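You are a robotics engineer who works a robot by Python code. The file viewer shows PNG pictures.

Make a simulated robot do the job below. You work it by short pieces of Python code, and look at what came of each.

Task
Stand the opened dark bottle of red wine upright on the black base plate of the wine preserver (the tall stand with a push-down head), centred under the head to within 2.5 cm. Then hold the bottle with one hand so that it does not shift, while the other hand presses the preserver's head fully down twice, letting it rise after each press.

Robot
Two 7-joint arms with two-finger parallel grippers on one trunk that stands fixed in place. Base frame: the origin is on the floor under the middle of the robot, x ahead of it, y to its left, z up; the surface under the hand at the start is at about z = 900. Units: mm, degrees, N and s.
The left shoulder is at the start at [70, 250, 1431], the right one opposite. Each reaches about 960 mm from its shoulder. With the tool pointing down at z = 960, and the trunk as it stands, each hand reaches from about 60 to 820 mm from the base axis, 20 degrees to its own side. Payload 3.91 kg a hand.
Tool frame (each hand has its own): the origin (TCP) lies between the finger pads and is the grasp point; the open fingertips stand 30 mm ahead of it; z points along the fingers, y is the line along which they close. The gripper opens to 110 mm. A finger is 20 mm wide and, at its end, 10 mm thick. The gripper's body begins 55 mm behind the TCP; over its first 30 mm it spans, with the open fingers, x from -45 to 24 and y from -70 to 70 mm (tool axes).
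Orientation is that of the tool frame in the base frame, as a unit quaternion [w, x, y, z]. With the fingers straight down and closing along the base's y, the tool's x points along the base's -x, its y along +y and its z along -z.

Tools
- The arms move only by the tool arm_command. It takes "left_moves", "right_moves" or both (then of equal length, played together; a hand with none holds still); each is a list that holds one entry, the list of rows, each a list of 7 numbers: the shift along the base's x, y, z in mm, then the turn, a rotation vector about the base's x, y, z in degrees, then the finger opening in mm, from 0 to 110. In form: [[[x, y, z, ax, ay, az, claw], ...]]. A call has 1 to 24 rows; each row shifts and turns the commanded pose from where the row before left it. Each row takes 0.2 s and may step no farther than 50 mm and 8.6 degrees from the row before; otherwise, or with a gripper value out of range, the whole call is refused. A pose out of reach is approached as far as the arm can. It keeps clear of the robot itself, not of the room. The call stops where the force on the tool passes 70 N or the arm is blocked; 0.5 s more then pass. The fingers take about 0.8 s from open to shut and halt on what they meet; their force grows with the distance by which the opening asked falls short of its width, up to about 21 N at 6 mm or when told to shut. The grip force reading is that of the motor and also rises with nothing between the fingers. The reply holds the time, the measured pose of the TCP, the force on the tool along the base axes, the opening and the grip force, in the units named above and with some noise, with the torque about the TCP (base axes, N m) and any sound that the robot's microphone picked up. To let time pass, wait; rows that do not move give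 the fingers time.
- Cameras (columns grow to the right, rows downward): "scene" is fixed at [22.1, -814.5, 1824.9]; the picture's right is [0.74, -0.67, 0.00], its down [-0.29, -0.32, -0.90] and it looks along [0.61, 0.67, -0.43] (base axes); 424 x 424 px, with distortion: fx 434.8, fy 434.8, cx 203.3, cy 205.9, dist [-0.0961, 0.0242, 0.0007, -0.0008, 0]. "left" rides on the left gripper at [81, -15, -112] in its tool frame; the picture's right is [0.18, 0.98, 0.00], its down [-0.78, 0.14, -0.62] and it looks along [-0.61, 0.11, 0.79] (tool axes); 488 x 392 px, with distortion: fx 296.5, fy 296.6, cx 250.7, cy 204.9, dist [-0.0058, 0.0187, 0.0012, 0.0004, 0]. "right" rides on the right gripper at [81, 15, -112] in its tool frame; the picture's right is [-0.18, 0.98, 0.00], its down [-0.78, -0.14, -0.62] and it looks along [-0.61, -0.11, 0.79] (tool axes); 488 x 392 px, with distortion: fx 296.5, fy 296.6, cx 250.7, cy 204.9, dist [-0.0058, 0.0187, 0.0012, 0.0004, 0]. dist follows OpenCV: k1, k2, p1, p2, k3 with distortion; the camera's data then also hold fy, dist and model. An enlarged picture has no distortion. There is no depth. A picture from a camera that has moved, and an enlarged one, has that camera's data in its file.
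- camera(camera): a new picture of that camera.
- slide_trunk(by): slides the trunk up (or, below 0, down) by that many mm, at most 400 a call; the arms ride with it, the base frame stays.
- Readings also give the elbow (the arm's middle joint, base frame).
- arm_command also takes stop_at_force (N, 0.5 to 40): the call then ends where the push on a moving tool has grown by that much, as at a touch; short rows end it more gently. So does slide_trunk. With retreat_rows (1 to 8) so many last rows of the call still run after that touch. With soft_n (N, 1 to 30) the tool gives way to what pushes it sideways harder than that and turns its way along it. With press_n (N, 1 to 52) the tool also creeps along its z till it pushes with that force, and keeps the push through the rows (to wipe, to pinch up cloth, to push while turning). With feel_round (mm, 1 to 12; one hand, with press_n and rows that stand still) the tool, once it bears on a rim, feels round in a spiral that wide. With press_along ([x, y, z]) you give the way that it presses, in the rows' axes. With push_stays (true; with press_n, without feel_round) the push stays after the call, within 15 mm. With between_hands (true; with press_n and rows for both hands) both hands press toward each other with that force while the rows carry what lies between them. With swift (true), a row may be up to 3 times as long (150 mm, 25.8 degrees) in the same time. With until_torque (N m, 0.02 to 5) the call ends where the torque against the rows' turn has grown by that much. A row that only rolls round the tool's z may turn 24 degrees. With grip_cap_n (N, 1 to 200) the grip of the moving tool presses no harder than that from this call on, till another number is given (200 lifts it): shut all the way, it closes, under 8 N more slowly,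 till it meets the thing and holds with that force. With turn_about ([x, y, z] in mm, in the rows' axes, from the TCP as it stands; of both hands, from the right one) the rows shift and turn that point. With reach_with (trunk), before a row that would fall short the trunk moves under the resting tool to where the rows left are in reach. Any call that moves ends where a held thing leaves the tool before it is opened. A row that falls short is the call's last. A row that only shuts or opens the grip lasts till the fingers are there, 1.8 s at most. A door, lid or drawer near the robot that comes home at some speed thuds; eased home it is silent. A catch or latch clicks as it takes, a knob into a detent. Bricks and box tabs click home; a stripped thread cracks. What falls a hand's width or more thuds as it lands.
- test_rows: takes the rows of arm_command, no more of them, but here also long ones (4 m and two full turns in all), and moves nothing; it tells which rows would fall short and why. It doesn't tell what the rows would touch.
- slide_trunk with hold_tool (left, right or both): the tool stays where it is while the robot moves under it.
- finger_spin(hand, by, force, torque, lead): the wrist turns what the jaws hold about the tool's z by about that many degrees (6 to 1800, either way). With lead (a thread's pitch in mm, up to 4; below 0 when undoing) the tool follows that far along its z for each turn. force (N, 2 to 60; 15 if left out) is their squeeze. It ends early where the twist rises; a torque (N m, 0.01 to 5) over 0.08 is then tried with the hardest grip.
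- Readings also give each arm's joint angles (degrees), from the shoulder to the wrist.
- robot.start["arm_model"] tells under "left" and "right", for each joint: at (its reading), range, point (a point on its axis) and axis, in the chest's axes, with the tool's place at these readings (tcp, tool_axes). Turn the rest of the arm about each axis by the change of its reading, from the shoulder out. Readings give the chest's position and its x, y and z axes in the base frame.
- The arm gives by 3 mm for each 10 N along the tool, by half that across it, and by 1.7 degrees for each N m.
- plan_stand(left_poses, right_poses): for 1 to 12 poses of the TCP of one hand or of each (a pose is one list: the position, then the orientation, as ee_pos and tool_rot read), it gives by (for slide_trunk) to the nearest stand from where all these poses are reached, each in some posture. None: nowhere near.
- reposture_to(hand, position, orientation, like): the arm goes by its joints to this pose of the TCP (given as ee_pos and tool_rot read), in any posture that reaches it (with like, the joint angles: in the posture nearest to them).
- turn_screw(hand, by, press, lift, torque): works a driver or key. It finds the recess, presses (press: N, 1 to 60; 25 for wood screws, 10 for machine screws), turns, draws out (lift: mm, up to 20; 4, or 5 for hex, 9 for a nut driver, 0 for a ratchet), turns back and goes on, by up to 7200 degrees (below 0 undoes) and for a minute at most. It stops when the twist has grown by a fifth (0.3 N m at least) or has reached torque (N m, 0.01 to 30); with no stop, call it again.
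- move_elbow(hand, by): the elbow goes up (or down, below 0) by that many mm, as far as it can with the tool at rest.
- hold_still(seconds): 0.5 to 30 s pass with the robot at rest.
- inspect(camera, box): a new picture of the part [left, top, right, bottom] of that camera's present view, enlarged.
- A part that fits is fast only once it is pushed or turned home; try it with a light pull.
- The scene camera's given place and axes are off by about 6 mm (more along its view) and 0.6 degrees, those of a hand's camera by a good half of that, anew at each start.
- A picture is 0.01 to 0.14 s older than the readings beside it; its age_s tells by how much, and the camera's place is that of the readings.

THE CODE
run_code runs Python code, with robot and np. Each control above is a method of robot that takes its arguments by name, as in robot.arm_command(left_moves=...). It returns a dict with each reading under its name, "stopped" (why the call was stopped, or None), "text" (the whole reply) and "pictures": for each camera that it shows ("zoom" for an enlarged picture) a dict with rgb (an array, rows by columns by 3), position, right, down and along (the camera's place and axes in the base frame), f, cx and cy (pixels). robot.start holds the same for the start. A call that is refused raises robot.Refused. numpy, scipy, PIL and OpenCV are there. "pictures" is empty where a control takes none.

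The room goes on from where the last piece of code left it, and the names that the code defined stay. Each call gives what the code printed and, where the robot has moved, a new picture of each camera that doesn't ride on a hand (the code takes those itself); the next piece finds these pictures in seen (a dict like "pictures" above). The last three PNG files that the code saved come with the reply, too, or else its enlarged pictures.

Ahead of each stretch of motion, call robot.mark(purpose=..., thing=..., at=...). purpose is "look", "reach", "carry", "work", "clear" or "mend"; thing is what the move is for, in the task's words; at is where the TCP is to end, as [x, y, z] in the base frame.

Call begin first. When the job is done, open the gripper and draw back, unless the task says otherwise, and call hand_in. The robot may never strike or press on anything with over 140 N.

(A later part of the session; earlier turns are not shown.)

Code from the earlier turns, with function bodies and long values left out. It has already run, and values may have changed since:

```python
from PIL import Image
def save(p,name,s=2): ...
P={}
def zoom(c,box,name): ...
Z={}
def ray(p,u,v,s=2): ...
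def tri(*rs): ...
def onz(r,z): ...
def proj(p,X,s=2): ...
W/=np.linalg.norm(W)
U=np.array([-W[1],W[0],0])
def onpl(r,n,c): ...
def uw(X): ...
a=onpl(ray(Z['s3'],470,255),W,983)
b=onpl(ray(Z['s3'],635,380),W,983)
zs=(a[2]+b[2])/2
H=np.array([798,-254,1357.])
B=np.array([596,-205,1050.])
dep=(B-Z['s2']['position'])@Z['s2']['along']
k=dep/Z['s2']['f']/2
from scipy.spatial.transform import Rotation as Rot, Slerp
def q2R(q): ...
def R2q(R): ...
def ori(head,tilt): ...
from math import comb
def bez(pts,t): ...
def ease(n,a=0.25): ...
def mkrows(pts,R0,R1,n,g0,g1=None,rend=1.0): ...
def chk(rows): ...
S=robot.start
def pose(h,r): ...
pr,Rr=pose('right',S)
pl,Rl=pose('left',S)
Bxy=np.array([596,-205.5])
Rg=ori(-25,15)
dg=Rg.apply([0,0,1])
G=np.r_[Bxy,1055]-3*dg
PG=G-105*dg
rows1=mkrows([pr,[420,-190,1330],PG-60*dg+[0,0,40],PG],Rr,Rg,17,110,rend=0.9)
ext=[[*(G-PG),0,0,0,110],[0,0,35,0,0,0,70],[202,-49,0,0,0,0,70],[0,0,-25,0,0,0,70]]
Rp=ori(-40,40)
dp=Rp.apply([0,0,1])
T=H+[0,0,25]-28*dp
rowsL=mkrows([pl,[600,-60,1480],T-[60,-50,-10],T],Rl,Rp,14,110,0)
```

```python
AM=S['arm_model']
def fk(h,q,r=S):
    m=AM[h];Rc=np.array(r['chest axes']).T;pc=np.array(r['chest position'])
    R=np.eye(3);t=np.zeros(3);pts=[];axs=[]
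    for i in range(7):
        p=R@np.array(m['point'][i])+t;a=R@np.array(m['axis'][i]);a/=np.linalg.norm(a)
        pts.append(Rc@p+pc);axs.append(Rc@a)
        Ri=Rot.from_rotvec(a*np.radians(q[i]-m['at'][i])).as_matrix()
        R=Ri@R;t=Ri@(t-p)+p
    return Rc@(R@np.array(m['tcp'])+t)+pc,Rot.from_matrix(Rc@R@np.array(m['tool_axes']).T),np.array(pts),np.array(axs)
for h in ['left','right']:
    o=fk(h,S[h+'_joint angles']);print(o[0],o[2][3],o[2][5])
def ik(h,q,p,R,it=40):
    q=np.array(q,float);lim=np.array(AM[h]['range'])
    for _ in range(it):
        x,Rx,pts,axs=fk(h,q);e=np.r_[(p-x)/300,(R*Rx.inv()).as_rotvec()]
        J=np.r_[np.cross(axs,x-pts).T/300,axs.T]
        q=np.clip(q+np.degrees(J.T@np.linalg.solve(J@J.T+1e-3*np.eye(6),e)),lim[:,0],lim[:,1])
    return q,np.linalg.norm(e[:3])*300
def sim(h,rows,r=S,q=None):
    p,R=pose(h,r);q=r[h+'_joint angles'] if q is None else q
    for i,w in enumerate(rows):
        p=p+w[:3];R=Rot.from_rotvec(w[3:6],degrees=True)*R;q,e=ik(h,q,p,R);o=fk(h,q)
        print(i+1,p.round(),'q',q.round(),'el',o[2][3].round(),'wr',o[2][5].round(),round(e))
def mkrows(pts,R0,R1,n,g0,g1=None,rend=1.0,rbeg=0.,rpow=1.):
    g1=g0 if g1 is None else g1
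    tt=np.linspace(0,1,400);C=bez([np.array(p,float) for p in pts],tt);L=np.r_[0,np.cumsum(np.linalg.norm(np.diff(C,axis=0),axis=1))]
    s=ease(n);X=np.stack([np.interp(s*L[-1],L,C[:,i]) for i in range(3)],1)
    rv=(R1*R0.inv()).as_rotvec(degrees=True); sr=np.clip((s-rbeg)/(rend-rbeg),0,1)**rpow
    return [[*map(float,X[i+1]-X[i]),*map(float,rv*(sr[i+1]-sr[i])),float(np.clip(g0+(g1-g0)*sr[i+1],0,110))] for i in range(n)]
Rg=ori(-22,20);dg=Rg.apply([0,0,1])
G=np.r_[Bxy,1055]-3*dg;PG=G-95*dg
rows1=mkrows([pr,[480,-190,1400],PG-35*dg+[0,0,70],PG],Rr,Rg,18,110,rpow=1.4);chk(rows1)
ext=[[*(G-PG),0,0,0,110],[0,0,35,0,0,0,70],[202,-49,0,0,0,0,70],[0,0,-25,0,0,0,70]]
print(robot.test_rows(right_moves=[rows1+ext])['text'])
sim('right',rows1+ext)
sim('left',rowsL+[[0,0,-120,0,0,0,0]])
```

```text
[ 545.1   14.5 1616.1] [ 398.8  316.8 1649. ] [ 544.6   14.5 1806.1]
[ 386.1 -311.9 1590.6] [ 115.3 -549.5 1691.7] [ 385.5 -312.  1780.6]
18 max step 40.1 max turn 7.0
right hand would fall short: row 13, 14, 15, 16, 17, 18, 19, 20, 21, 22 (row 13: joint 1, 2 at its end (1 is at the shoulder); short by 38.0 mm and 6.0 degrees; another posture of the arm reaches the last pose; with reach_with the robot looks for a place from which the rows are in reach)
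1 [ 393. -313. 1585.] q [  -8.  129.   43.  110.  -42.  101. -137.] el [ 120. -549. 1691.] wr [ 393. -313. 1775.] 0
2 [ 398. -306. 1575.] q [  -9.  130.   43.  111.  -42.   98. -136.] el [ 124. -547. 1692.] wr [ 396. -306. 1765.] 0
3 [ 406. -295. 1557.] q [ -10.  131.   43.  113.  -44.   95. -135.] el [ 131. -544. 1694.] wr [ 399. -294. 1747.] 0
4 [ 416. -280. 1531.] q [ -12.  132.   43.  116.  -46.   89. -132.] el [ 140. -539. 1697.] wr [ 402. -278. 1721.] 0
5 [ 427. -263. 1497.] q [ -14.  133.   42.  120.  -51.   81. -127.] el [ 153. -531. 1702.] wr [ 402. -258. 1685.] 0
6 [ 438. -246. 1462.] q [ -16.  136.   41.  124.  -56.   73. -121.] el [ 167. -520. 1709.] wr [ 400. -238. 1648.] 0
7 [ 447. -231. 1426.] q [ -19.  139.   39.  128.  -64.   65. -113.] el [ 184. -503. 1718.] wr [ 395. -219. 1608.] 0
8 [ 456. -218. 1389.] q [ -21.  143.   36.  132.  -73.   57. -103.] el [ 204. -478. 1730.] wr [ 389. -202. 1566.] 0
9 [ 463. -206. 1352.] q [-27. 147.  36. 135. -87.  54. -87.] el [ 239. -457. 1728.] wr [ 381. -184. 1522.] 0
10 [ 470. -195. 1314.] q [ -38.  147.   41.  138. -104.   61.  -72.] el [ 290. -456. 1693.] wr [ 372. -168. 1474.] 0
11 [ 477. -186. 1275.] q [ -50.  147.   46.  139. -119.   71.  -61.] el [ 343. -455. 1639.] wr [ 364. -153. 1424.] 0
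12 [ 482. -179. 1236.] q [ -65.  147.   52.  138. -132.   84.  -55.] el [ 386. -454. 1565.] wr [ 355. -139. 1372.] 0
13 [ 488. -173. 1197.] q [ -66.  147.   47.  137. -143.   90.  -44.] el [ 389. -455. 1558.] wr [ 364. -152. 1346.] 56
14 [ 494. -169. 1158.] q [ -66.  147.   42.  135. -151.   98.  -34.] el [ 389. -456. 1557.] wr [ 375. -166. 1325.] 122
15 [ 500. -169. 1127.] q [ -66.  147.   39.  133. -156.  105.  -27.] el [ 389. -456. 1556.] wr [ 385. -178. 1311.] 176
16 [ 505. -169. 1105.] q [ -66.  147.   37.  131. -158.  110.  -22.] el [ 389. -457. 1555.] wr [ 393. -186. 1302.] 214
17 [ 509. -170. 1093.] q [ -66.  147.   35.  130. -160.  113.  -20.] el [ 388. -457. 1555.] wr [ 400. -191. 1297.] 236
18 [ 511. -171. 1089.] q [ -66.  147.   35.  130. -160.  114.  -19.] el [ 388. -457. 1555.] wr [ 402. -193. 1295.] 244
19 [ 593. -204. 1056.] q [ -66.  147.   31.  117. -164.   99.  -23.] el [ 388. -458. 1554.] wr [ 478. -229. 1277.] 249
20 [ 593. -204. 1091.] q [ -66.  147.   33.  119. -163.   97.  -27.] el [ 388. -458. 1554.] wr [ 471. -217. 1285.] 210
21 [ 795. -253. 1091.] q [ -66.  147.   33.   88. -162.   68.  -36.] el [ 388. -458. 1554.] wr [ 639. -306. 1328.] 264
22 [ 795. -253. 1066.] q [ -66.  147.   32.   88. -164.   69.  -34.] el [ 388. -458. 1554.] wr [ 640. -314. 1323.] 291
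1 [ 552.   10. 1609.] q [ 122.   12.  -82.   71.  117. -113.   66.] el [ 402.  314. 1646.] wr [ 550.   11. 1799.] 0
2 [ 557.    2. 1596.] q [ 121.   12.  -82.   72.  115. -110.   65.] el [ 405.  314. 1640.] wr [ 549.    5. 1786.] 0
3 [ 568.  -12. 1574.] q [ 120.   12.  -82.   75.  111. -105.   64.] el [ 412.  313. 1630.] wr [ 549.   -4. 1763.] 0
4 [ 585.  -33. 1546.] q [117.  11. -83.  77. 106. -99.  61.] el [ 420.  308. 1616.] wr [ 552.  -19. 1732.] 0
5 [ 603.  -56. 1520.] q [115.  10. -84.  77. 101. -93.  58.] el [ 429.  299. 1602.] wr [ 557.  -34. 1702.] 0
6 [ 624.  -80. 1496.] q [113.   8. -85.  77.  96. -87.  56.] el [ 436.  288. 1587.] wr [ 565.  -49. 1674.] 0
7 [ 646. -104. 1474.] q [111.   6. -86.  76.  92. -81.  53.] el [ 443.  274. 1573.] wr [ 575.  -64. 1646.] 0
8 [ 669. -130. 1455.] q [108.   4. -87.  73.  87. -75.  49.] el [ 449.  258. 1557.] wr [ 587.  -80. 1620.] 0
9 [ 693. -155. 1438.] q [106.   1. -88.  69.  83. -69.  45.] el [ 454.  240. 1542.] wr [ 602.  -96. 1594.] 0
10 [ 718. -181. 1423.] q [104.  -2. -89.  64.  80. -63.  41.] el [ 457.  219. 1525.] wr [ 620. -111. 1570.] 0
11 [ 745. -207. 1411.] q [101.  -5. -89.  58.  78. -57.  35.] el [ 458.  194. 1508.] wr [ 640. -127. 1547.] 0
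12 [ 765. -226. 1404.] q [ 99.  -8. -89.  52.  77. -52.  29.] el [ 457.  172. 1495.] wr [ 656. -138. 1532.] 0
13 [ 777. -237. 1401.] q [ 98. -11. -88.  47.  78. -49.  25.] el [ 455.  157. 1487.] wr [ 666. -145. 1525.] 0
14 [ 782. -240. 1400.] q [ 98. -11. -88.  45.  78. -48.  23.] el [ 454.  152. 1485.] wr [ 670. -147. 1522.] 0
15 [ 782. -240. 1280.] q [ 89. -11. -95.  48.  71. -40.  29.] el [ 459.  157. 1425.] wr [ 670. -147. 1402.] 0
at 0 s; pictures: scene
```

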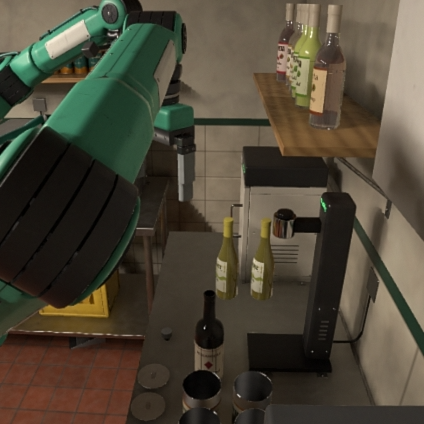

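```python
up=np.array([0,0,200.])
Rg=ori(-42,15);dg=Rg.apply([0,0,1])
G=np.r_[Bxy,1055]-3*dg;PG=G-105*dg
rows1=mkrows([pl,np.array([500,-60,1260])+up,PG-50*dg+[0,0,40]+up,PG+up],Rl,Rg,14,110);chk(rows1)
ext=[[*(G-PG),0,0,0,110],[0,0,35,0,0,0,70],[202,-49,0,0,0,0,70],[0,0,-25,0,0,0,70]]
print(robot.test_rows(left_moves=[rows1+ext])['text'])
sim('left',rows1+ext)
Rp=ori(-8,38);dp=Rp.apply([0,0,1]);T=H+[0,0,25]-28*dp
rowsR=mkrows([pr,np.array([520,-280,1450])+up,T-[80,-10,-20]+up,T+up],Rr,Rp,14,110,0);chk(rowsR)
print(robot.test_rows(right_moves=[rowsR+[[0,0,-120,0,0,0,0]]])['text'])
sim('right',rowsR+[[0,0,-120,0,0,0,0]])
```

```text
14 max step 35.1 max turn 8.0
every row is in reach
1 [ 549.   10. 1610.] q [ 123.   12.  -81.   72.  117. -112.   67.] el [ 401.  316. 1646.] wr [ 545.   12. 1800.] 0
2 [ 544.    4. 1597.] q [ 122.   13.  -81.   76.  115. -109.   68.] el [ 402.  325. 1641.] wr [ 532.    9. 1786.] 0
3 [ 538.   -6. 1575.] q [ 121.   15.  -81.   83.  111. -103.   69.] el [ 404.  337. 1633.] wr [ 509.    6. 1762.] 0
4 [ 529.  -20. 1544.] q [119.  17. -81.  92. 106. -95.  71.] el [ 407.  351. 1622.] wr [ 480.    3. 1726.] 0
5 [ 521.  -33. 1512.] q [117.  19. -82. 100.  99. -88.  73.] el [ 410.  361. 1610.] wr [ 452.    1. 1686.] 0
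6 [ 514.  -47. 1481.] q [115.  20. -84. 108.  90. -81.  77.] el [ 415.  367. 1597.] wr [ 428.   -1. 1644.] 0
7 [ 507.  -61. 1449.] q [113.  20. -87. 114.  79. -76.  81.] el [ 420.  368. 1584.] wr [ 406.   -2. 1598.] 0
8 [ 503.  -74. 1417.] q [111.  20. -90. 119.  67. -71.  86.] el [ 428.  366. 1568.] wr [ 389.   -2. 1551.] 0
9 [ 500.  -88. 1385.] q [108.  19. -94. 123.  52. -68.  91.] el [ 438.  359. 1546.] wr [ 376.   -3. 1501.] 0
10 [ 500. -102. 1352.] q [103.  17. -99. 125.  37. -67.  95.] el [ 448.  351. 1516.] wr [ 368.   -5. 1449.] 0
11 [ 504. -116. 1321.] q [  98.   16. -103.  124.   21.  -65.   97.] el [ 456.  343. 1480.] wr [ 368.   -7. 1397.] 0
12 [ 510. -127. 1299.] q [  94.   15. -105.  122.   10.  -64.   98.] el [ 460.  339. 1451.] wr [ 373.  -10. 1360.] 0
13 [ 516. -133. 1287.] q [  91.   15. -107.  121.    3.  -62.   99.] el [ 461.  336. 1435.] wr [ 379.  -12. 1339.] 0
14 [ 518. -136. 1283.] q [  91.   15. -107.  120.    1.  -62.   99.] el [ 461.  336. 1430.] wr [ 382.  -13. 1332.] 0
15 [ 594. -204. 1256.] q [  88.    6. -107.  100.    1.  -51.   99.] el [ 469.  274. 1411.] wr [ 457.  -81. 1305.] 0
16 [ 594. -204. 1291.] q [  92.    6. -105.  102.    6.  -51.   98.] el [ 469.  276. 1438.] wr [ 457.  -81. 1340.] 0
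17 [ 796. -253. 1291.] q [  91.   -9. -110.   53.   15.  -17.   93.] el [ 462.  170. 1432.] wr [ 659. -130. 1340.] 0
18 [ 796. -253. 1266.] q [  88.   -9. -108.   51.   11.  -17.   93.] el [ 461.  169. 1409.] wr [ 659. -130. 1315.] 0
14 max step 37.7 max turn 5.0
every row is in reach
1 [ 397. -314. 1591.] q [  -8.  130.   43.  109.  -42.  101. -137.] el [ 120. -548. 1693.] wr [ 394. -314. 1781.] 0
2 [ 411. -310. 1597.] q [  -9.  131.   44.  107.  -43.   99. -138.] el [ 126. -541. 1699.] wr [ 401. -309. 1787.] 0
3 [ 436. -303. 1606.] q [ -10.  133.   45.  104.  -45.   96. -138.] el [ 135. -530. 1708.] wr [ 414. -302. 1794.] 0
4 [ 471. -294. 1615.] q [ -13.  136.   45.  101.  -48.   92. -139.] el [ 150. -515. 1719.] wr [ 434. -292. 1801.] 0
5 [ 507. -286. 1621.] q [ -15.  139.   46.   98.  -51.   88. -139.] el [ 166. -501. 1727.] wr [ 454. -281. 1803.] 0
6 [ 544. -278. 1624.] q [ -18.  141.   46.   95.  -54.   83. -139.] el [ 182. -487. 1733.] wr [ 476. -271. 1801.] 0
7 [ 581. -270. 1625.] q [ -21.  144.   46.   92.  -58.   78. -138.] el [ 199. -473. 1736.] wr [ 498. -262. 1796.] 0
8 [ 618. -263. 1624.] q [ -23.  146.   45.   90.  -61.   73. -137.] el [ 217. -460. 1738.] wr [ 521. -253. 1787.] 0
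9 [ 655. -257. 1621.] q [ -28.  147.   48.   87.  -68.   69. -134.] el [ 242. -454. 1728.] wr [ 544. -245. 1775.] 1
10 [ 692. -253. 1616.] q [ -34.  147.   53.   84.  -76.   67. -131.] el [ 270. -454. 1711.] wr [ 569. -240. 1760.] 2
11 [ 729. -250. 1610.] q [ -40.  147.   58.   81.  -85.   65. -128.] el [ 298. -453. 1689.] wr [ 594. -236. 1742.] 4
12 [ 755. -249. 1604.] q [ -45.  147.   62.   79.  -92.   64. -127.] el [ 318. -452. 1670.] wr [ 613. -235. 1728.] 5
13 [ 771. -250. 1601.] q [ -48.  147.   65.   78.  -96.   64. -126.] el [ 331. -452. 1657.] wr [ 624. -235. 1719.] 5
14 [ 776. -251. 1599.] q [ -49.  147.   67.   77.  -98.   64. -126.] el [ 336. -452. 1651.] wr [ 628. -233. 1716.] 3
15 [ 776. -251. 1479.] q [ -55.  144.   61.   88. -109.   57. -112.] el [ 347. -471. 1616.] wr [ 628. -230. 1596.] 0
at 0 s; pictures: scene
```

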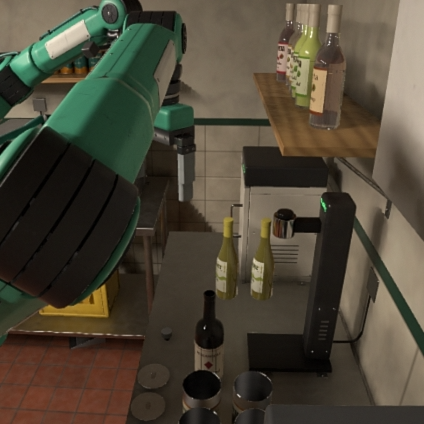

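```python
robot.mark(purpose="reach",thing="opened dark bottle of red wine",at=list(map(float,PG)))
r=robot.slide_trunk(by=-200);print(r['text'])
pl,Rl=pose('left',r)
rows1=mkrows([pl,np.array([500,-60,1260]),PG-50*dg+[0,0,40],PG],Rl,Rg,14,110);chk(rows1)
t=robot.test_rows(left_moves=[rows1])['text'];print(t)
if r['stopped'] is None and 'every row' in t:
    r=robot.arm_command(left_moves=[rows1]);print(r['text'])
for c in ['scene','left','right']:
    P[c+'2']=robot.camera(camera=c)['pictures'][c];save(P[c+'2'],c+'.png')
```

```text
t: 3.1
left_ee_pos: [549.8, 12.8, 1414.2]
left_tool_rot: [0.0, 0.0, 1.0, 0.001]
left_wrist_force: [0.0, 0.0, 0.0]
left_ft_torque: [0.03, 0.01, 0.01]
left_width: 110.0
left_grip_force: 0.3
left_joint angles: [123.1, 12.3, -81.1, 71.0, 117.5, -113.8, 67.2]
left_elbow: [399.7, 315.7, 1448.4]
right_ee_pos: [390.6, -313.4, 1390.7]
right_tool_rot: [0.0, 0.0, 1.0, 0.001]
right_wrist_force: [-0.7, 0.0, -0.1]
right_ft_torque: [-0.02, -0.01, 0.0]
right_width: 110.1
right_grip_force: 0.0
right_joint angles: [-6.7, 129.5, 43.3, 109.8, -40.7, 101.5, -136.6]
right_elbow: [115.8, -548.6, 1492.9]
trunk travel left (down, up): [-666.0, 274.0]
chest position: [3.8, -1.9, 1230.5]
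chest axes: [[1.0, 0.0, -0.0029], [0.0, 1.0, 0.0011], [0.0029, -0.0011, 1.0]]
14 max step 35.1 max turn 8.0
every row is in reach
t: 6.9
left_ee_pos: [519.1, -135.7, 1085.1]
left_tool_rot: [0.568, 0.285, 0.74, -0.221]
left_wrist_force: [-0.3, 0.1, -0.2]
left_ft_torque: [-0.01, 0.01, 0.03]
left_width: 110.0
left_grip_force: 0.0
left_joint angles: [91.3, 15.3, -106.9, 121.0, 1.6, -61.9, 99.2]
left_elbow: [462.8, 337.8, 1235.0]
right_ee_pos: [390.9, -314.7, 1389.3]
right_tool_rot: [0.0, 0.0, 1.0, 0.001]
right_wrist_force: [-1.4, 0.1, 1.5]
right_ft_torque: [-0.01, 0.0, 0.03]
right_width: 110.1
right_grip_force: 0.0
right_joint angles: [-6.8, 129.5, 43.3, 109.7, -40.7, 101.5, -136.7]
right_elbow: [115.8, -550.6, 1491.9]
left joints allow a turn about the tool's z of: [130.0, -160.0]
trunk travel left (down, up): [-666.0, 274.0]
chest position: [3.3, -1.6, 1229.8]
chest axes: [[1.0, 0.0, -0.0031], [0.0, 1.0, 0.0012], [0.0031, -0.0012, 1.0]]
at 7 s; pictures: scene, scene.png, left.png, right.png
```

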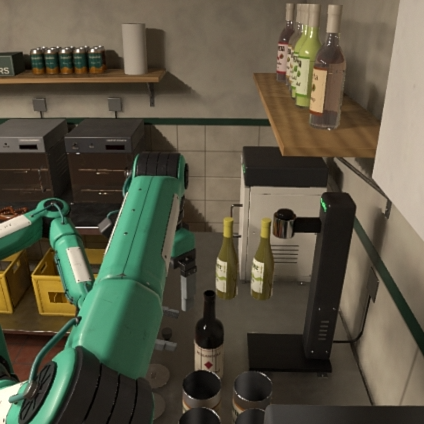

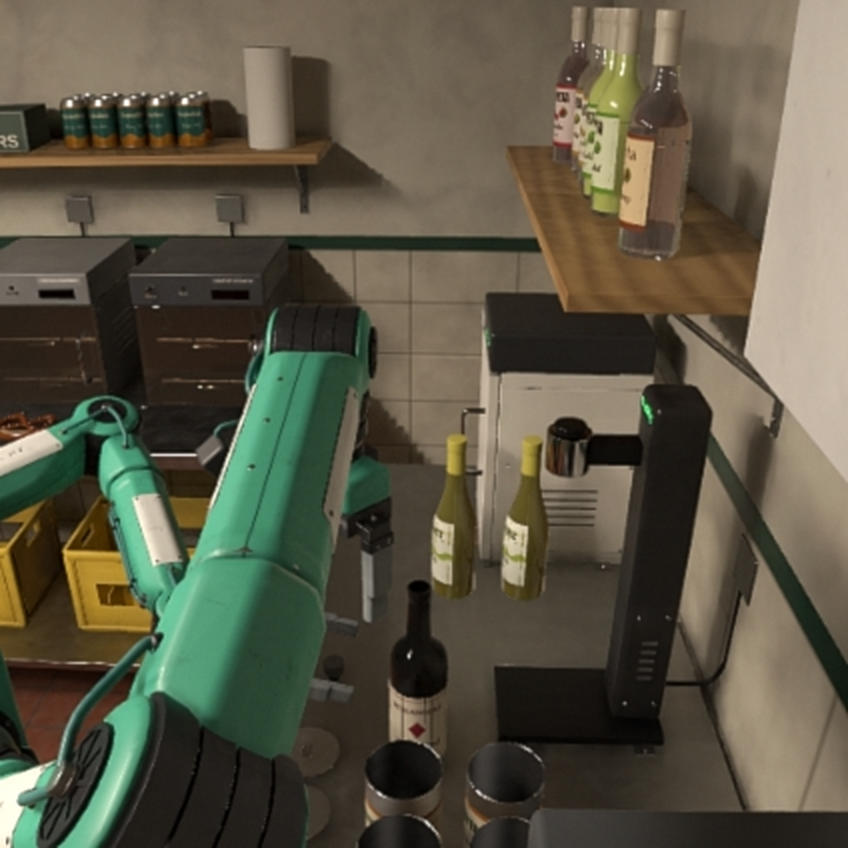

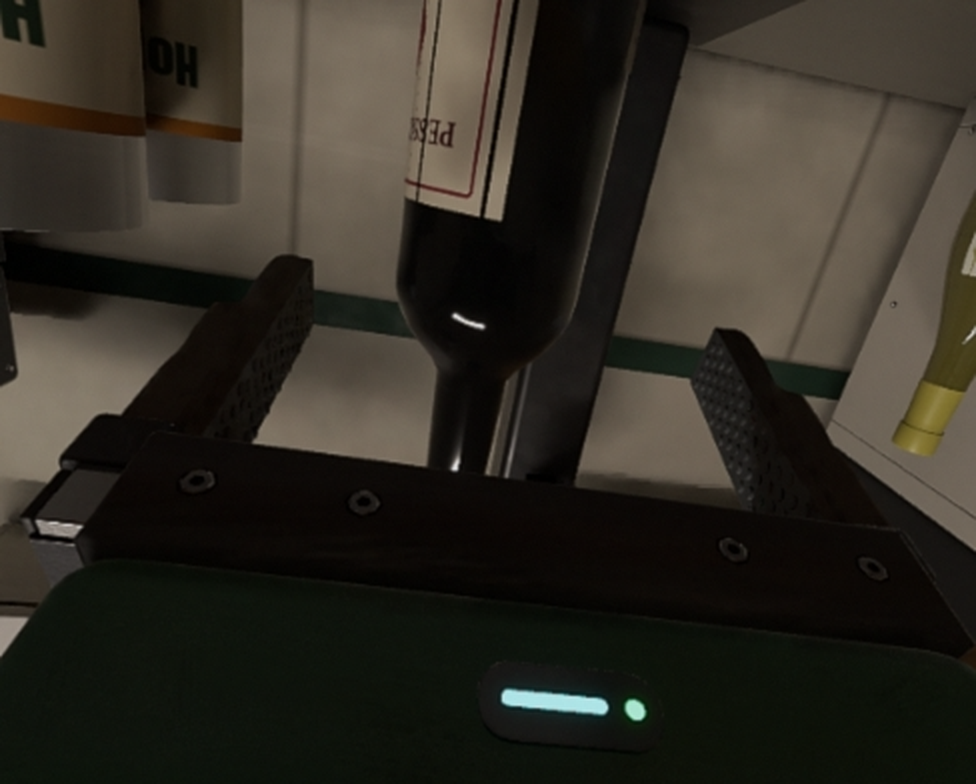

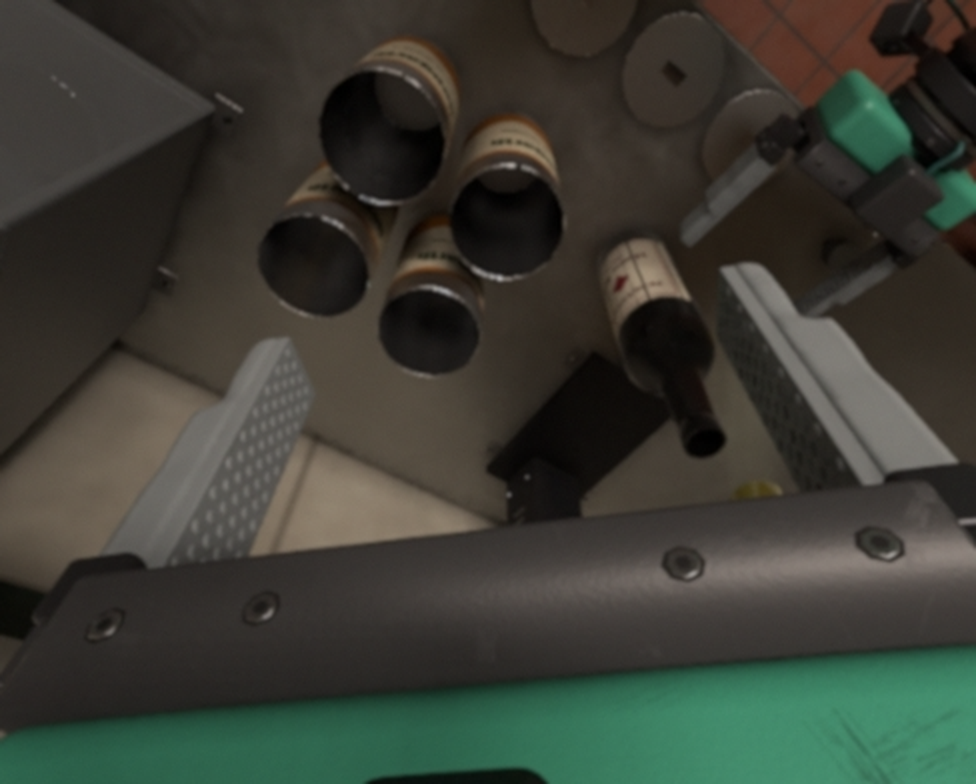

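```python
from PIL import ImageDraw
def circ(c,rad,n=48):
    a=np.linspace(0,2*np.pi,n);return np.array(c)+rad*np.stack([np.cos(a),np.sin(a),0*a],1)
def overlay(p,curves,name,g=0.6):
    im=Image.fromarray(((p['rgb']/255.)**g*255).astype(np.uint8));im=im.resize((im.width*2,im.height*2),Image.LANCZOS);d=ImageDraw.Draw(im)
    for c in curves: d.line([tuple(x) for x in proj(p,c)],fill=(0,255,255),width=1)
    im.save(name)
def bott(xy,z0): return [circ([*xy,z0+h],rad) for h,rad in [(0,37),(100,37),(155,37),(180,37),(230,14),(291,15)]]
overlay(P['left2'],bott(Bxy,900),'a.png');overlay(P['right2'],bott(Bxy,900),'b.png')
print(tri(ray(Z['s2'],183,189),ray(Z['l1'],373,220),ray(Z['r1'],614,414),ray(P['right2'],705,440)))
for px in [(420,0),(398,270),(646,0),(583,280),(430,450),(490,450)]:
    o,d=ray(P['left2'],*px);d=d[:2]/np.linalg.norm(d[:2]);v=Bxy-o[:2];print(px,round(d[0]*v[1]-d[1]*v[0],1))
```

```text
(array([ 595.7, -207.1, 1191.4]), array([2.7, 3.4, 2.1, 3.8]))
(420, 0) 39.5
(398, 270) 37.3
(646, 0) -33.5
(583, 280) -33.9
(430, 450) 15.2
(490, 450) -10.8
at 7 s; pictures: a.png, b.png
```

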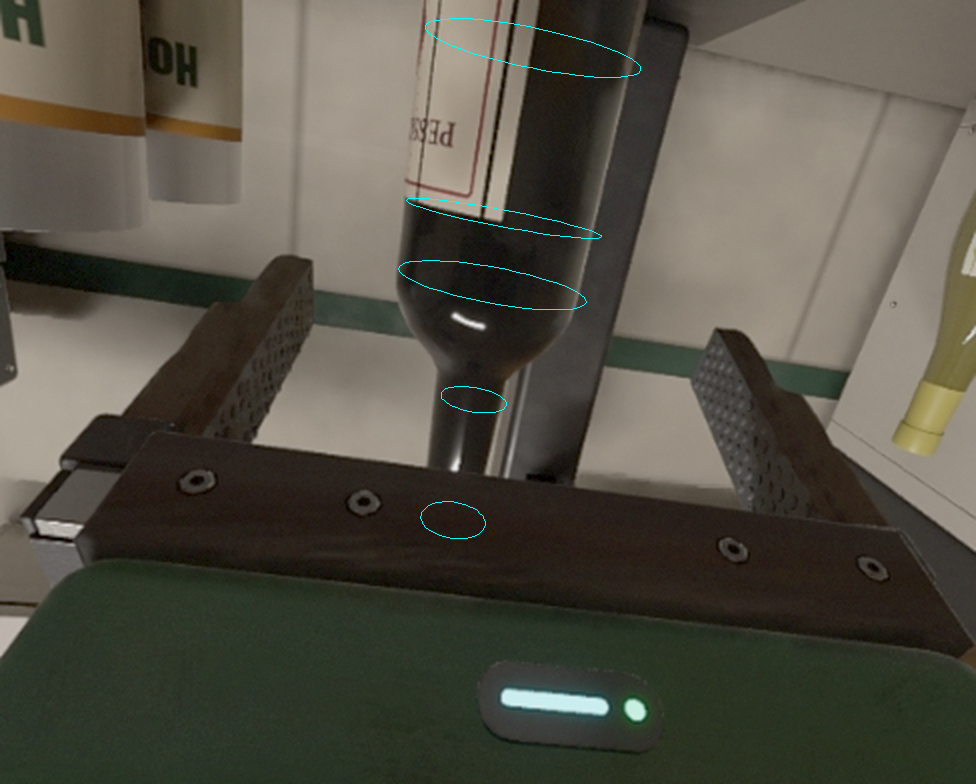

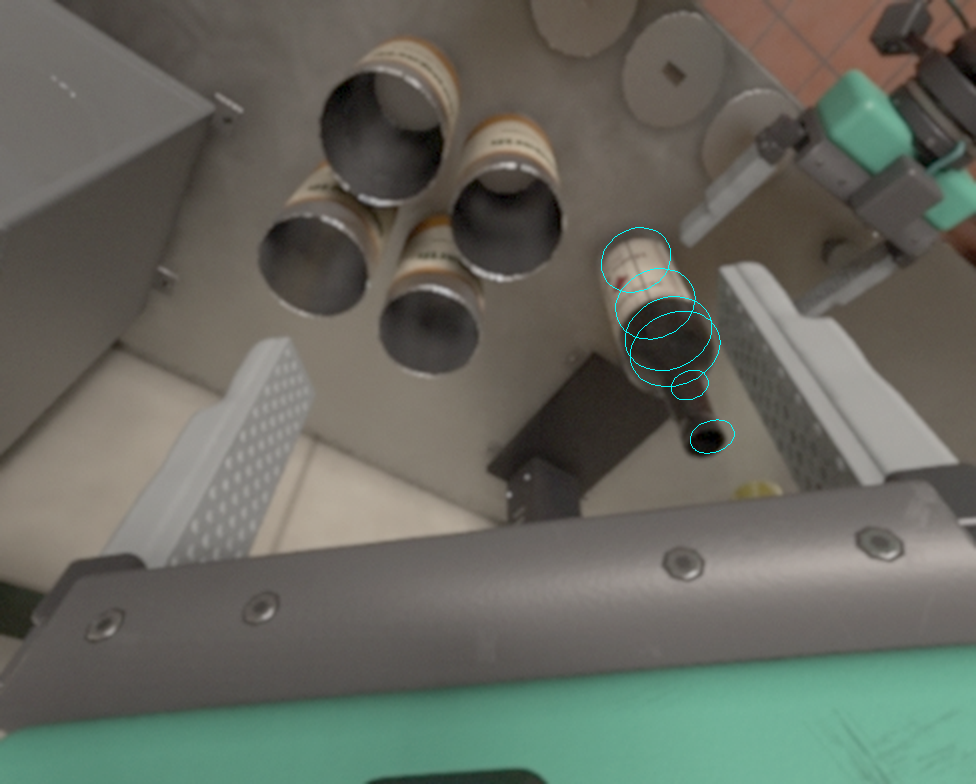

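```python
Bxy=np.array([595.2,-207.8]);G=np.r_[Bxy,1054]-2*dg
robot.mark(purpose="reach",thing="opened dark bottle of red wine",at=list(map(float,G)))
pl,Rl=pose('left',r)
rows=mkrows([pl,G],Rl,Rg,7,110,98,rbeg=0.0)+[[0,0,0,0,0,0,82],[0,0,0,0,0,0,0]]
r=robot.arm_command(left_moves=[rows]);print(r['text'])
for c in ['left','right']:
    P[c+'3']=robot.camera(camera=c)['pictures'][c];overlay(P[c+'3'],bott(Bxy,900),c+'.png')
Z['s5']=zoom('scene',[150,270,300,420],'s5')
```

```text
t: 9.9
left_ee_pos: [591.3, -205.1, 1054.2]
left_tool_rot: [0.568, 0.285, 0.74, -0.218]
left_wrist_force: [-1.9, 1.4, 0.6]
left_mean force: [-1.09, 0.3, 0.24]
left_ft_torque: [-0.04, 0.02, -0.03]
left_width: 73.9
left_grip_force: 21.0
left_joint angles: [87.7, 6.3, -106.6, 101.1, 0.6, -51.8, 99.0]
left_elbow: [470.5, 275.4, 1206.1]
right_ee_pos: [390.9, -314.6, 1389.3]
right_tool_rot: [0.0, 0.0, 1.0, 0.001]
right_wrist_force: [0.7, -0.4, -0.2]
right_mean force: [-0.26, 0.16, 0.2]
right_ft_torque: [0.0, 0.0, 0.01]
right_width: 110.1
right_grip_force: 0.2
right_joint angles: [-6.8, 129.5, 43.3, 109.8, -40.7, 101.4, -136.6]
right_elbow: [115.8, -550.6, 1491.9]
left joints allow a turn about the tool's z of: [110.0, -160.0]
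trunk travel left (down, up): [-666.0, 274.0]
chest position: [2.8, -2.0, 1230.0]
chest axes: [[1.0, 0.0001, -0.0031], [-0.0001, 1.0, 0.0014], [0.0031, -0.0014, 1.0]]
s5 (424, 424, 3) {'position': array([  22.1, -814.5, 1824.9]), 'right': array([ 0.7, -0.7,  0. ]), 'down': array([-0.3, -0.3, -0.9]), 'along': array([ 0.6,  0.7, -0.4]), 'f': 1184.1, 'cx': 150.5, 'cy': -175.0, 'age_s': 0.117}
at 10 s; pictures: scene, left.png, right.png, s5.png
```

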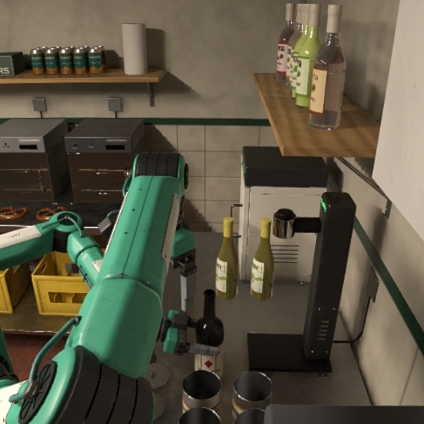

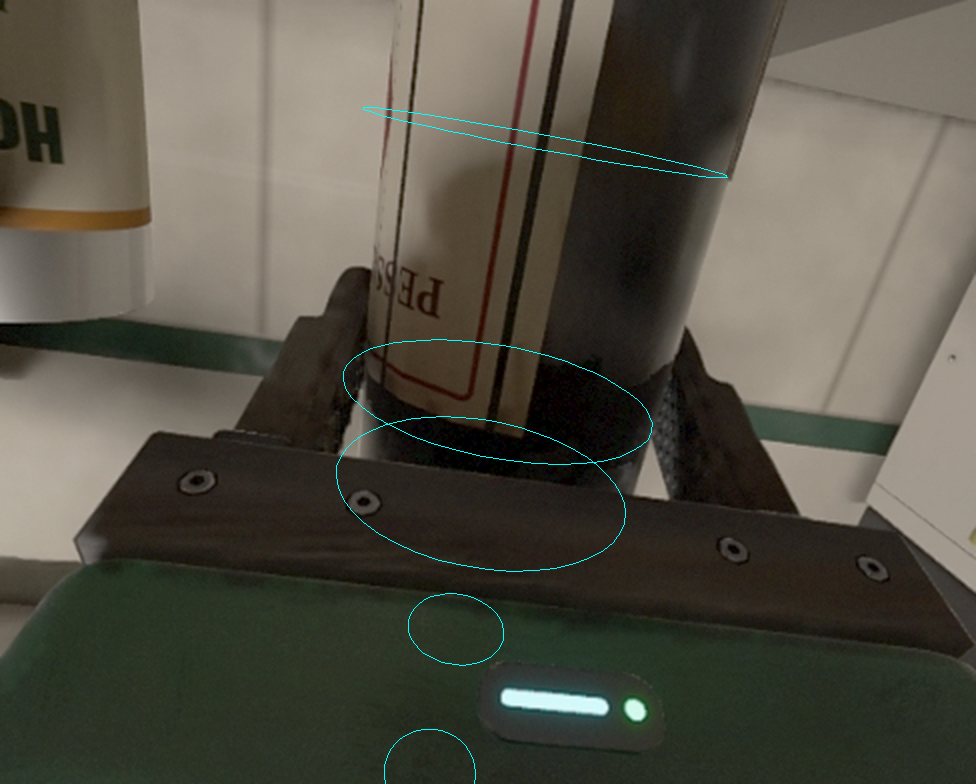

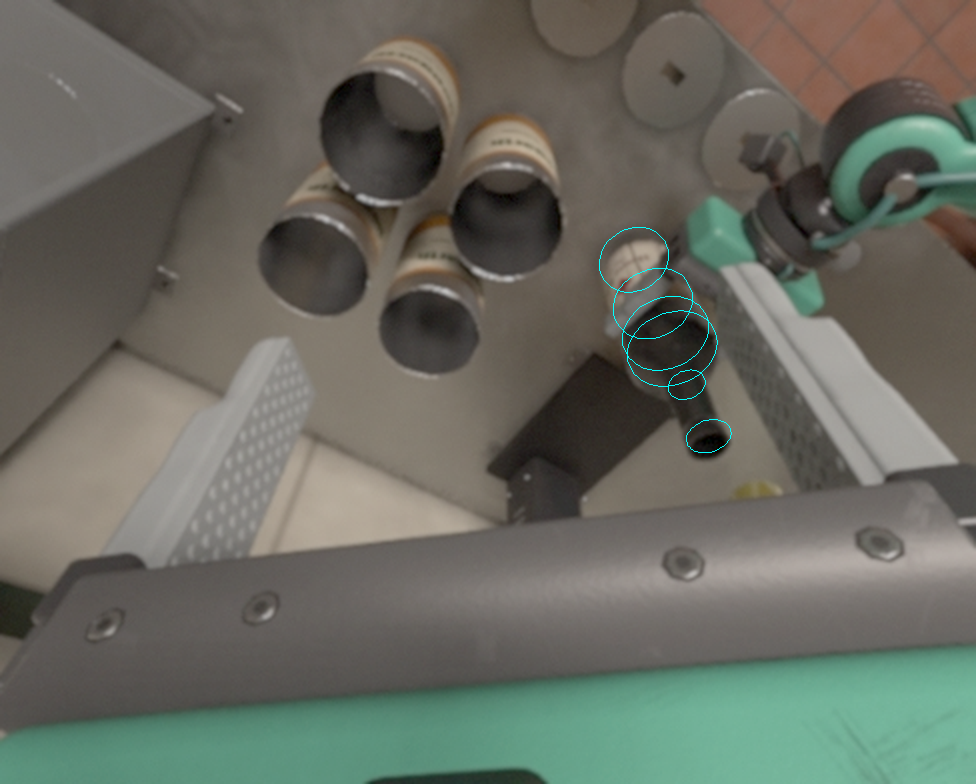

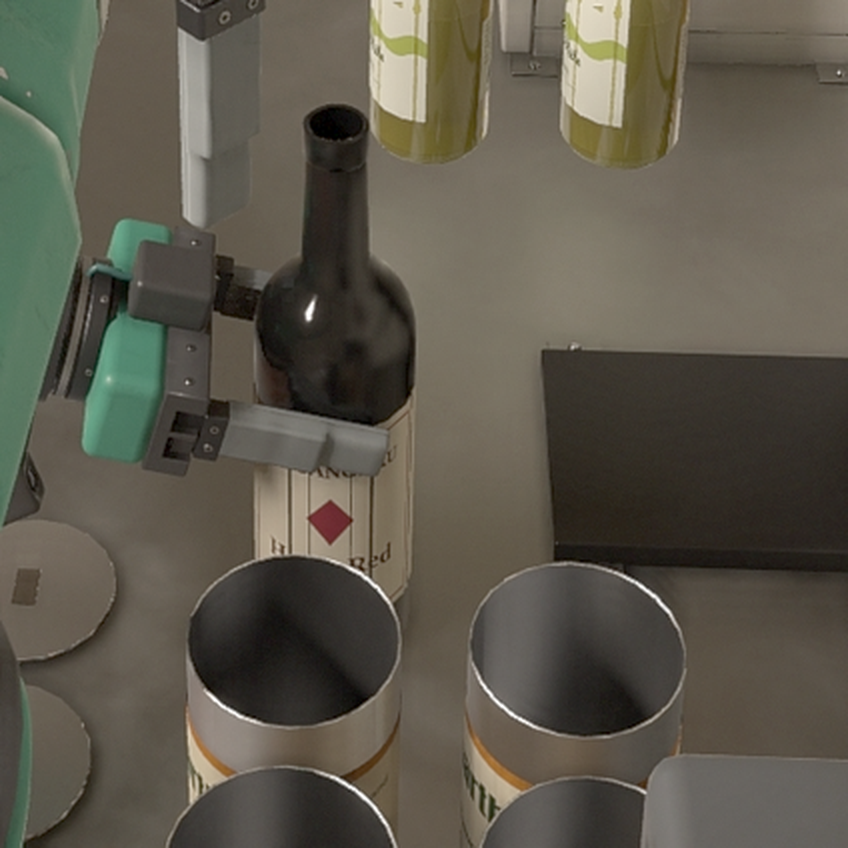

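```python
pl,Rl=pose('left',r);G0=pl.copy()
E=pl+[202,-48.5,24]
robot.mark(purpose="carry",thing="opened dark bottle of red wine",at=list(map(float,E-[0,0,12])))
rows=mkrows([pl,pl+[0,0,55],pl+[60,10,42],E+[-45,35,12],E],Rl,Rl,18,0);chk(rows)
print((pl+np.cumsum(np.array(rows)[:,:3],0)).round())
r=robot.arm_command(left_moves=[rows+[[0,0,0,0,0,0,0]]*0]);print(r['text'])
P['right4']=robot.camera(camera='right')['pictures']['right'];overlay(P['right4'],bott([799,-253],924),'right.png')
P['left4']=robot.camera(camera='left')['pictures']['left'];overlay(P['left4'],bott([799,-253],924),'left.png')
Z['s6']=zoom('scene',[190,195,370,385],'s6')
```

```text
18 max step 17.3 max turn 0.0
[[ 591. -205. 1056.]
 [ 592. -205. 1062.]
 [ 594. -205. 1071.]
 [ 602. -204. 1082.]
 [ 617. -204. 1090.]
 [ 634. -204. 1093.]
 [ 652. -206. 1094.]
 [ 669. -208. 1094.]
 [ 686. -211. 1093.]
 [ 703. -215. 1092.]
 [ 719. -219. 1090.]
 [ 736. -225. 1088.]
 [ 752. -231. 1086.]
 [ 767. -238. 1084.]
 [ 779. -244. 1081.]
 [ 787. -249. 1080.]
 [ 792. -252. 1079.]
 [ 793. -254. 1078.]]
t: 14.6
left_ee_pos: [795.2, -253.7, 1077.0]
left_tool_rot: [0.568, 0.284, 0.741, -0.218]
left_wrist_force: [-0.4, -0.3, -7.9]
left_ft_torque: [0.02, 0.01, -0.02]
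left_width: 73.9
left_grip_force: 21.2
left_joint angles: [89.8, -7.9, -108.3, 54.6, 12.8, -18.4, 92.6]
left_elbow: [466.0, 176.8, 1223.4]
right_ee_pos: [391.1, -314.4, 1388.6]
right_tool_rot: [0.0, 0.0, 1.0, 0.001]
right_wrist_force: [-0.6, 0.4, -0.2]
right_ft_torque: [0.01, 0.0, 0.0]
right_width: 110.1
right_grip_force: 0.0
right_joint angles: [-6.6, 129.6, 43.4, 109.9, -40.6, 101.5, -136.5]
right_elbow: [112.4, -549.3, 1492.6]
left joints allow a turn about the tool's z of: [330.0, -170.0]
trunk travel left (down, up): [-666.0, 274.0]
chest position: [4.6, -3.7, 1230.2]
chest axes: [[1.0, 0.0, -0.0045], [0.0, 1.0, 0.0021], [0.0045, -0.0021, 1.0]]
s6 (424, 424, 3) {'position': array([  22.1, -814.5, 1824.9]), 'right': array([ 0.7, -0.7,  0. ]), 'down': array([-0.3, -0.3, -0.9]), 'along': array([ 0.6,  0.7, -0.4]), 'f': 942.8, 'cx': 40.1, 'cy': 23.9, 'age_s': 0.094}
at 15 s; pictures: scene, right.png, left.png, s6.png
```

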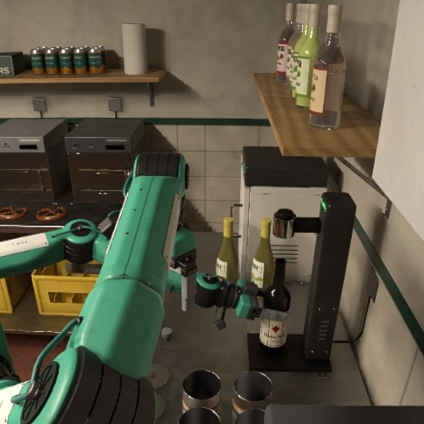

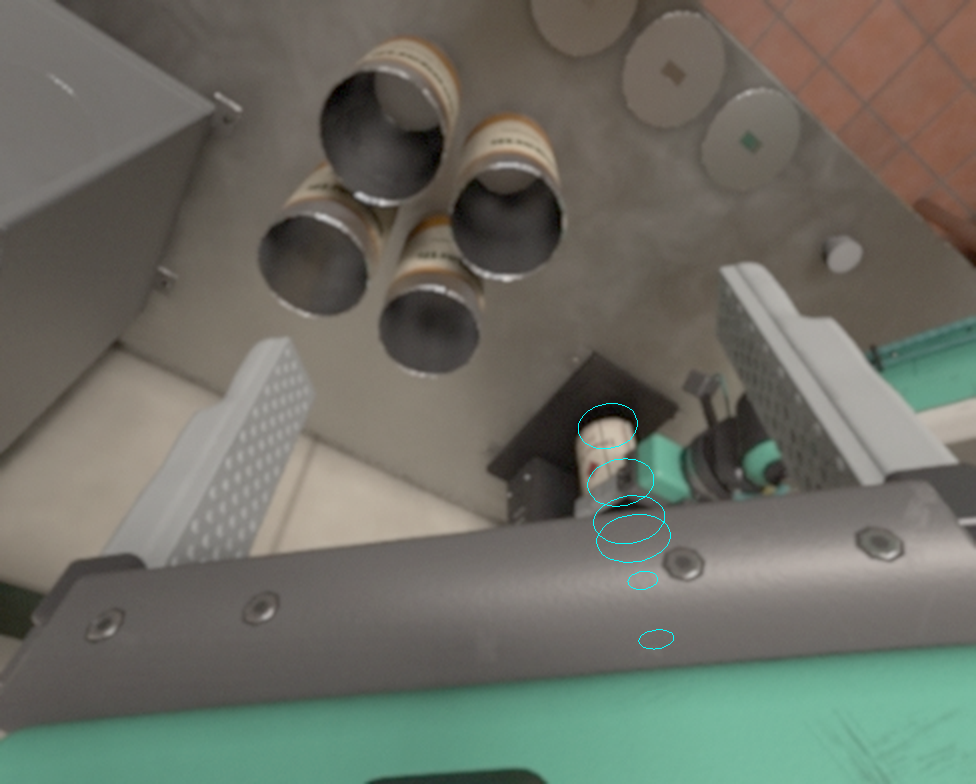

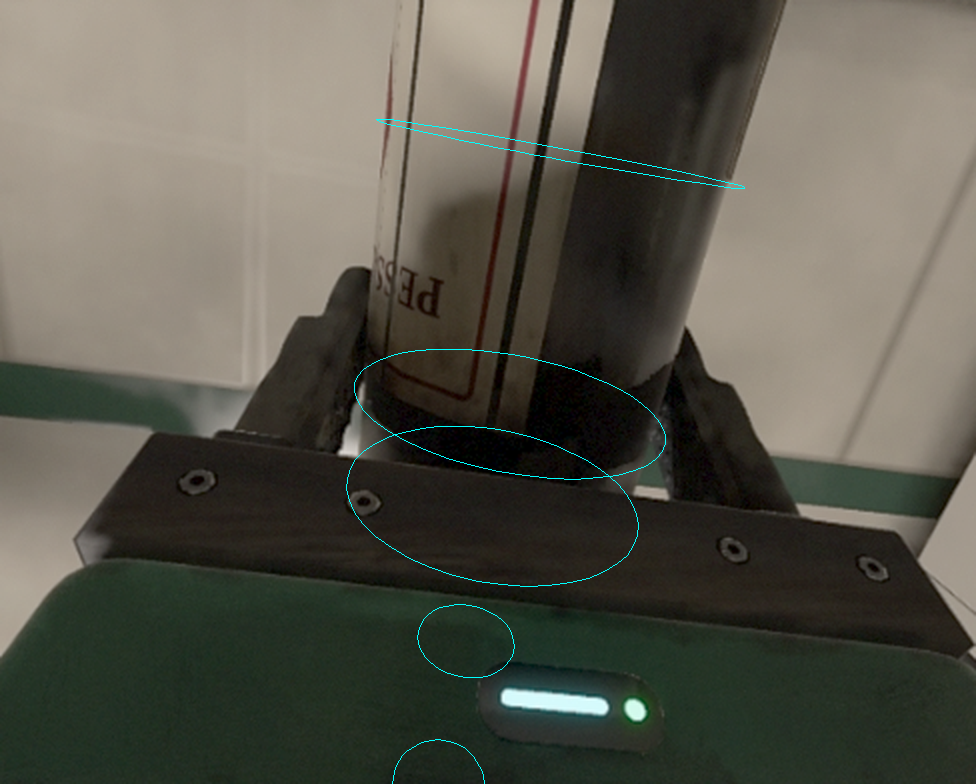

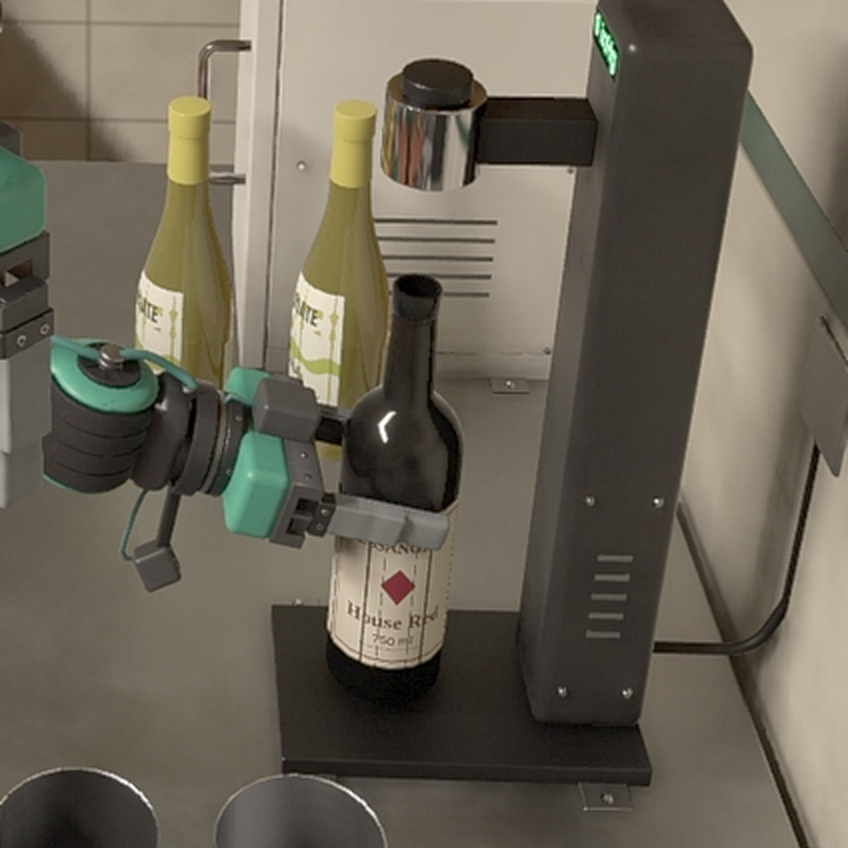

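```python
print('head',uw(onz(ray(Z['s6'],438,75),1357)))
print('mouth',uw(onz(ray(Z['s6'],418,287),1191+23)), 'before',uw(onz(ray(Z['s5'],336,122),1191)),uw(onz(ray(Z['s2'],183,189),1191)))
print('tcp',uw(pose('left',r)[0]),uw(G0))
for px in [(271,605),(282,759),(651,770)]: print(uw(onz(ray(Z['s6'],*px),911)))
overlay(Z['s6'],bott(H[:2],923)+[circ(H,20),circ(H-[0,0,60],28)],'a.png')
```

```text
head [ 381.8  748.  1357. ]
mouth [ 387.5  748.6 1214. ] before [ 278.5  568.3 1191. ] [ 274.5  567.7 1191. ]
tcp [ 377.6  744.4 1077. ] [ 269.1  565.1 1054.2]
[450.5 678.2 911. ]
[312.4 678.2 911. ]
[312.8 907.3 911. ]
at 15 s; pictures: a.png
```

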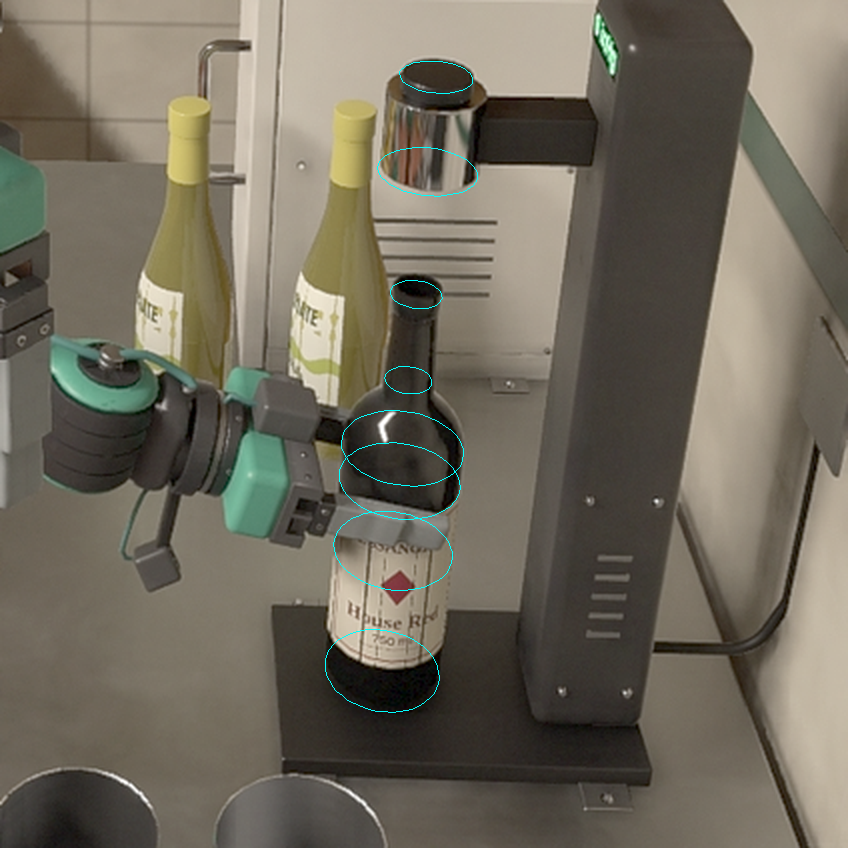

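```python
pl,Rl=pose('left',r)
robot.mark(purpose="carry",thing="opened dark bottle of red wine",at=list(map(float,pl-4*U-[0,0,12])))
rows=[[*map(float,-2*U[:2]),-3,0,0,0,0]]*2+[[0,0,-2,0,0,0,0]]*2+[[0,0,-1,0,0,0,0]]*10
r=robot.arm_command(left_moves=[rows],stop_at_force=6);print(r['stopped']);print(r['text'])
Z['s7']=zoom('scene',[190,195,370,385],'s7')
```

```text
stopped in row 6 (left hand): the force on the tool changed by as much as was asked; the commanded pose now lies on the row's line, as far along as the tool got
t: 16.3
left_ee_pos: [790.9, -257.2, 1068.6]
left_tool_rot: [0.568, 0.285, 0.74, -0.218]
left_wrist_force: [-0.3, -0.4, -5.3]
left_ft_torque: [0.01, -0.02, 0.02]
left_width: 73.9
left_grip_force: 20.8
left_joint angles: [88.4, -8.0, -107.3, 54.5, 11.2, -18.9, 92.4]
left_elbow: [466.2, 173.0, 1213.8]
right_ee_pos: [391.1, -314.5, 1388.4]
right_tool_rot: [0.0, 0.0, 1.0, 0.001]
right_wrist_force: [-0.1, 0.4, 0.7]
right_ft_torque: [-0.01, -0.01, -0.01]
right_width: 110.1
right_grip_force: 0.1
right_joint angles: [-6.7, 129.6, 43.4, 109.8, -40.6, 101.5, -136.5]
right_elbow: [112.4, -549.3, 1492.6]
left joints allow a turn about the tool's z of: [330.0, -160.0]
trunk travel left (down, up): [-665.0, 275.0]
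chest position: [4.3, -3.7, 1230.1]
chest axes: [[1.0, 0.0, -0.0043], [0.0, 1.0, 0.0021], [0.0043, -0.0021, 1.0]]
stopped in row 6 (left hand): the force on the tool changed by as much as was asked; the commanded pose now lies on the row's line, as far along as the tool got
s7 (424, 424, 3) {'position': array([  22.1, -814.5, 1824.9]), 'right': array([ 0.7, -0.7,  0. ]), 'down': array([-0.3, -0.3, -0.9]), 'along': array([ 0.6,  0.7, -0.4]), 'f': 942.8, 'cx': 40.1, 'cy': 23.9, 'age_s': 0.118}
at 16 s; pictures: scene, s7.png
```

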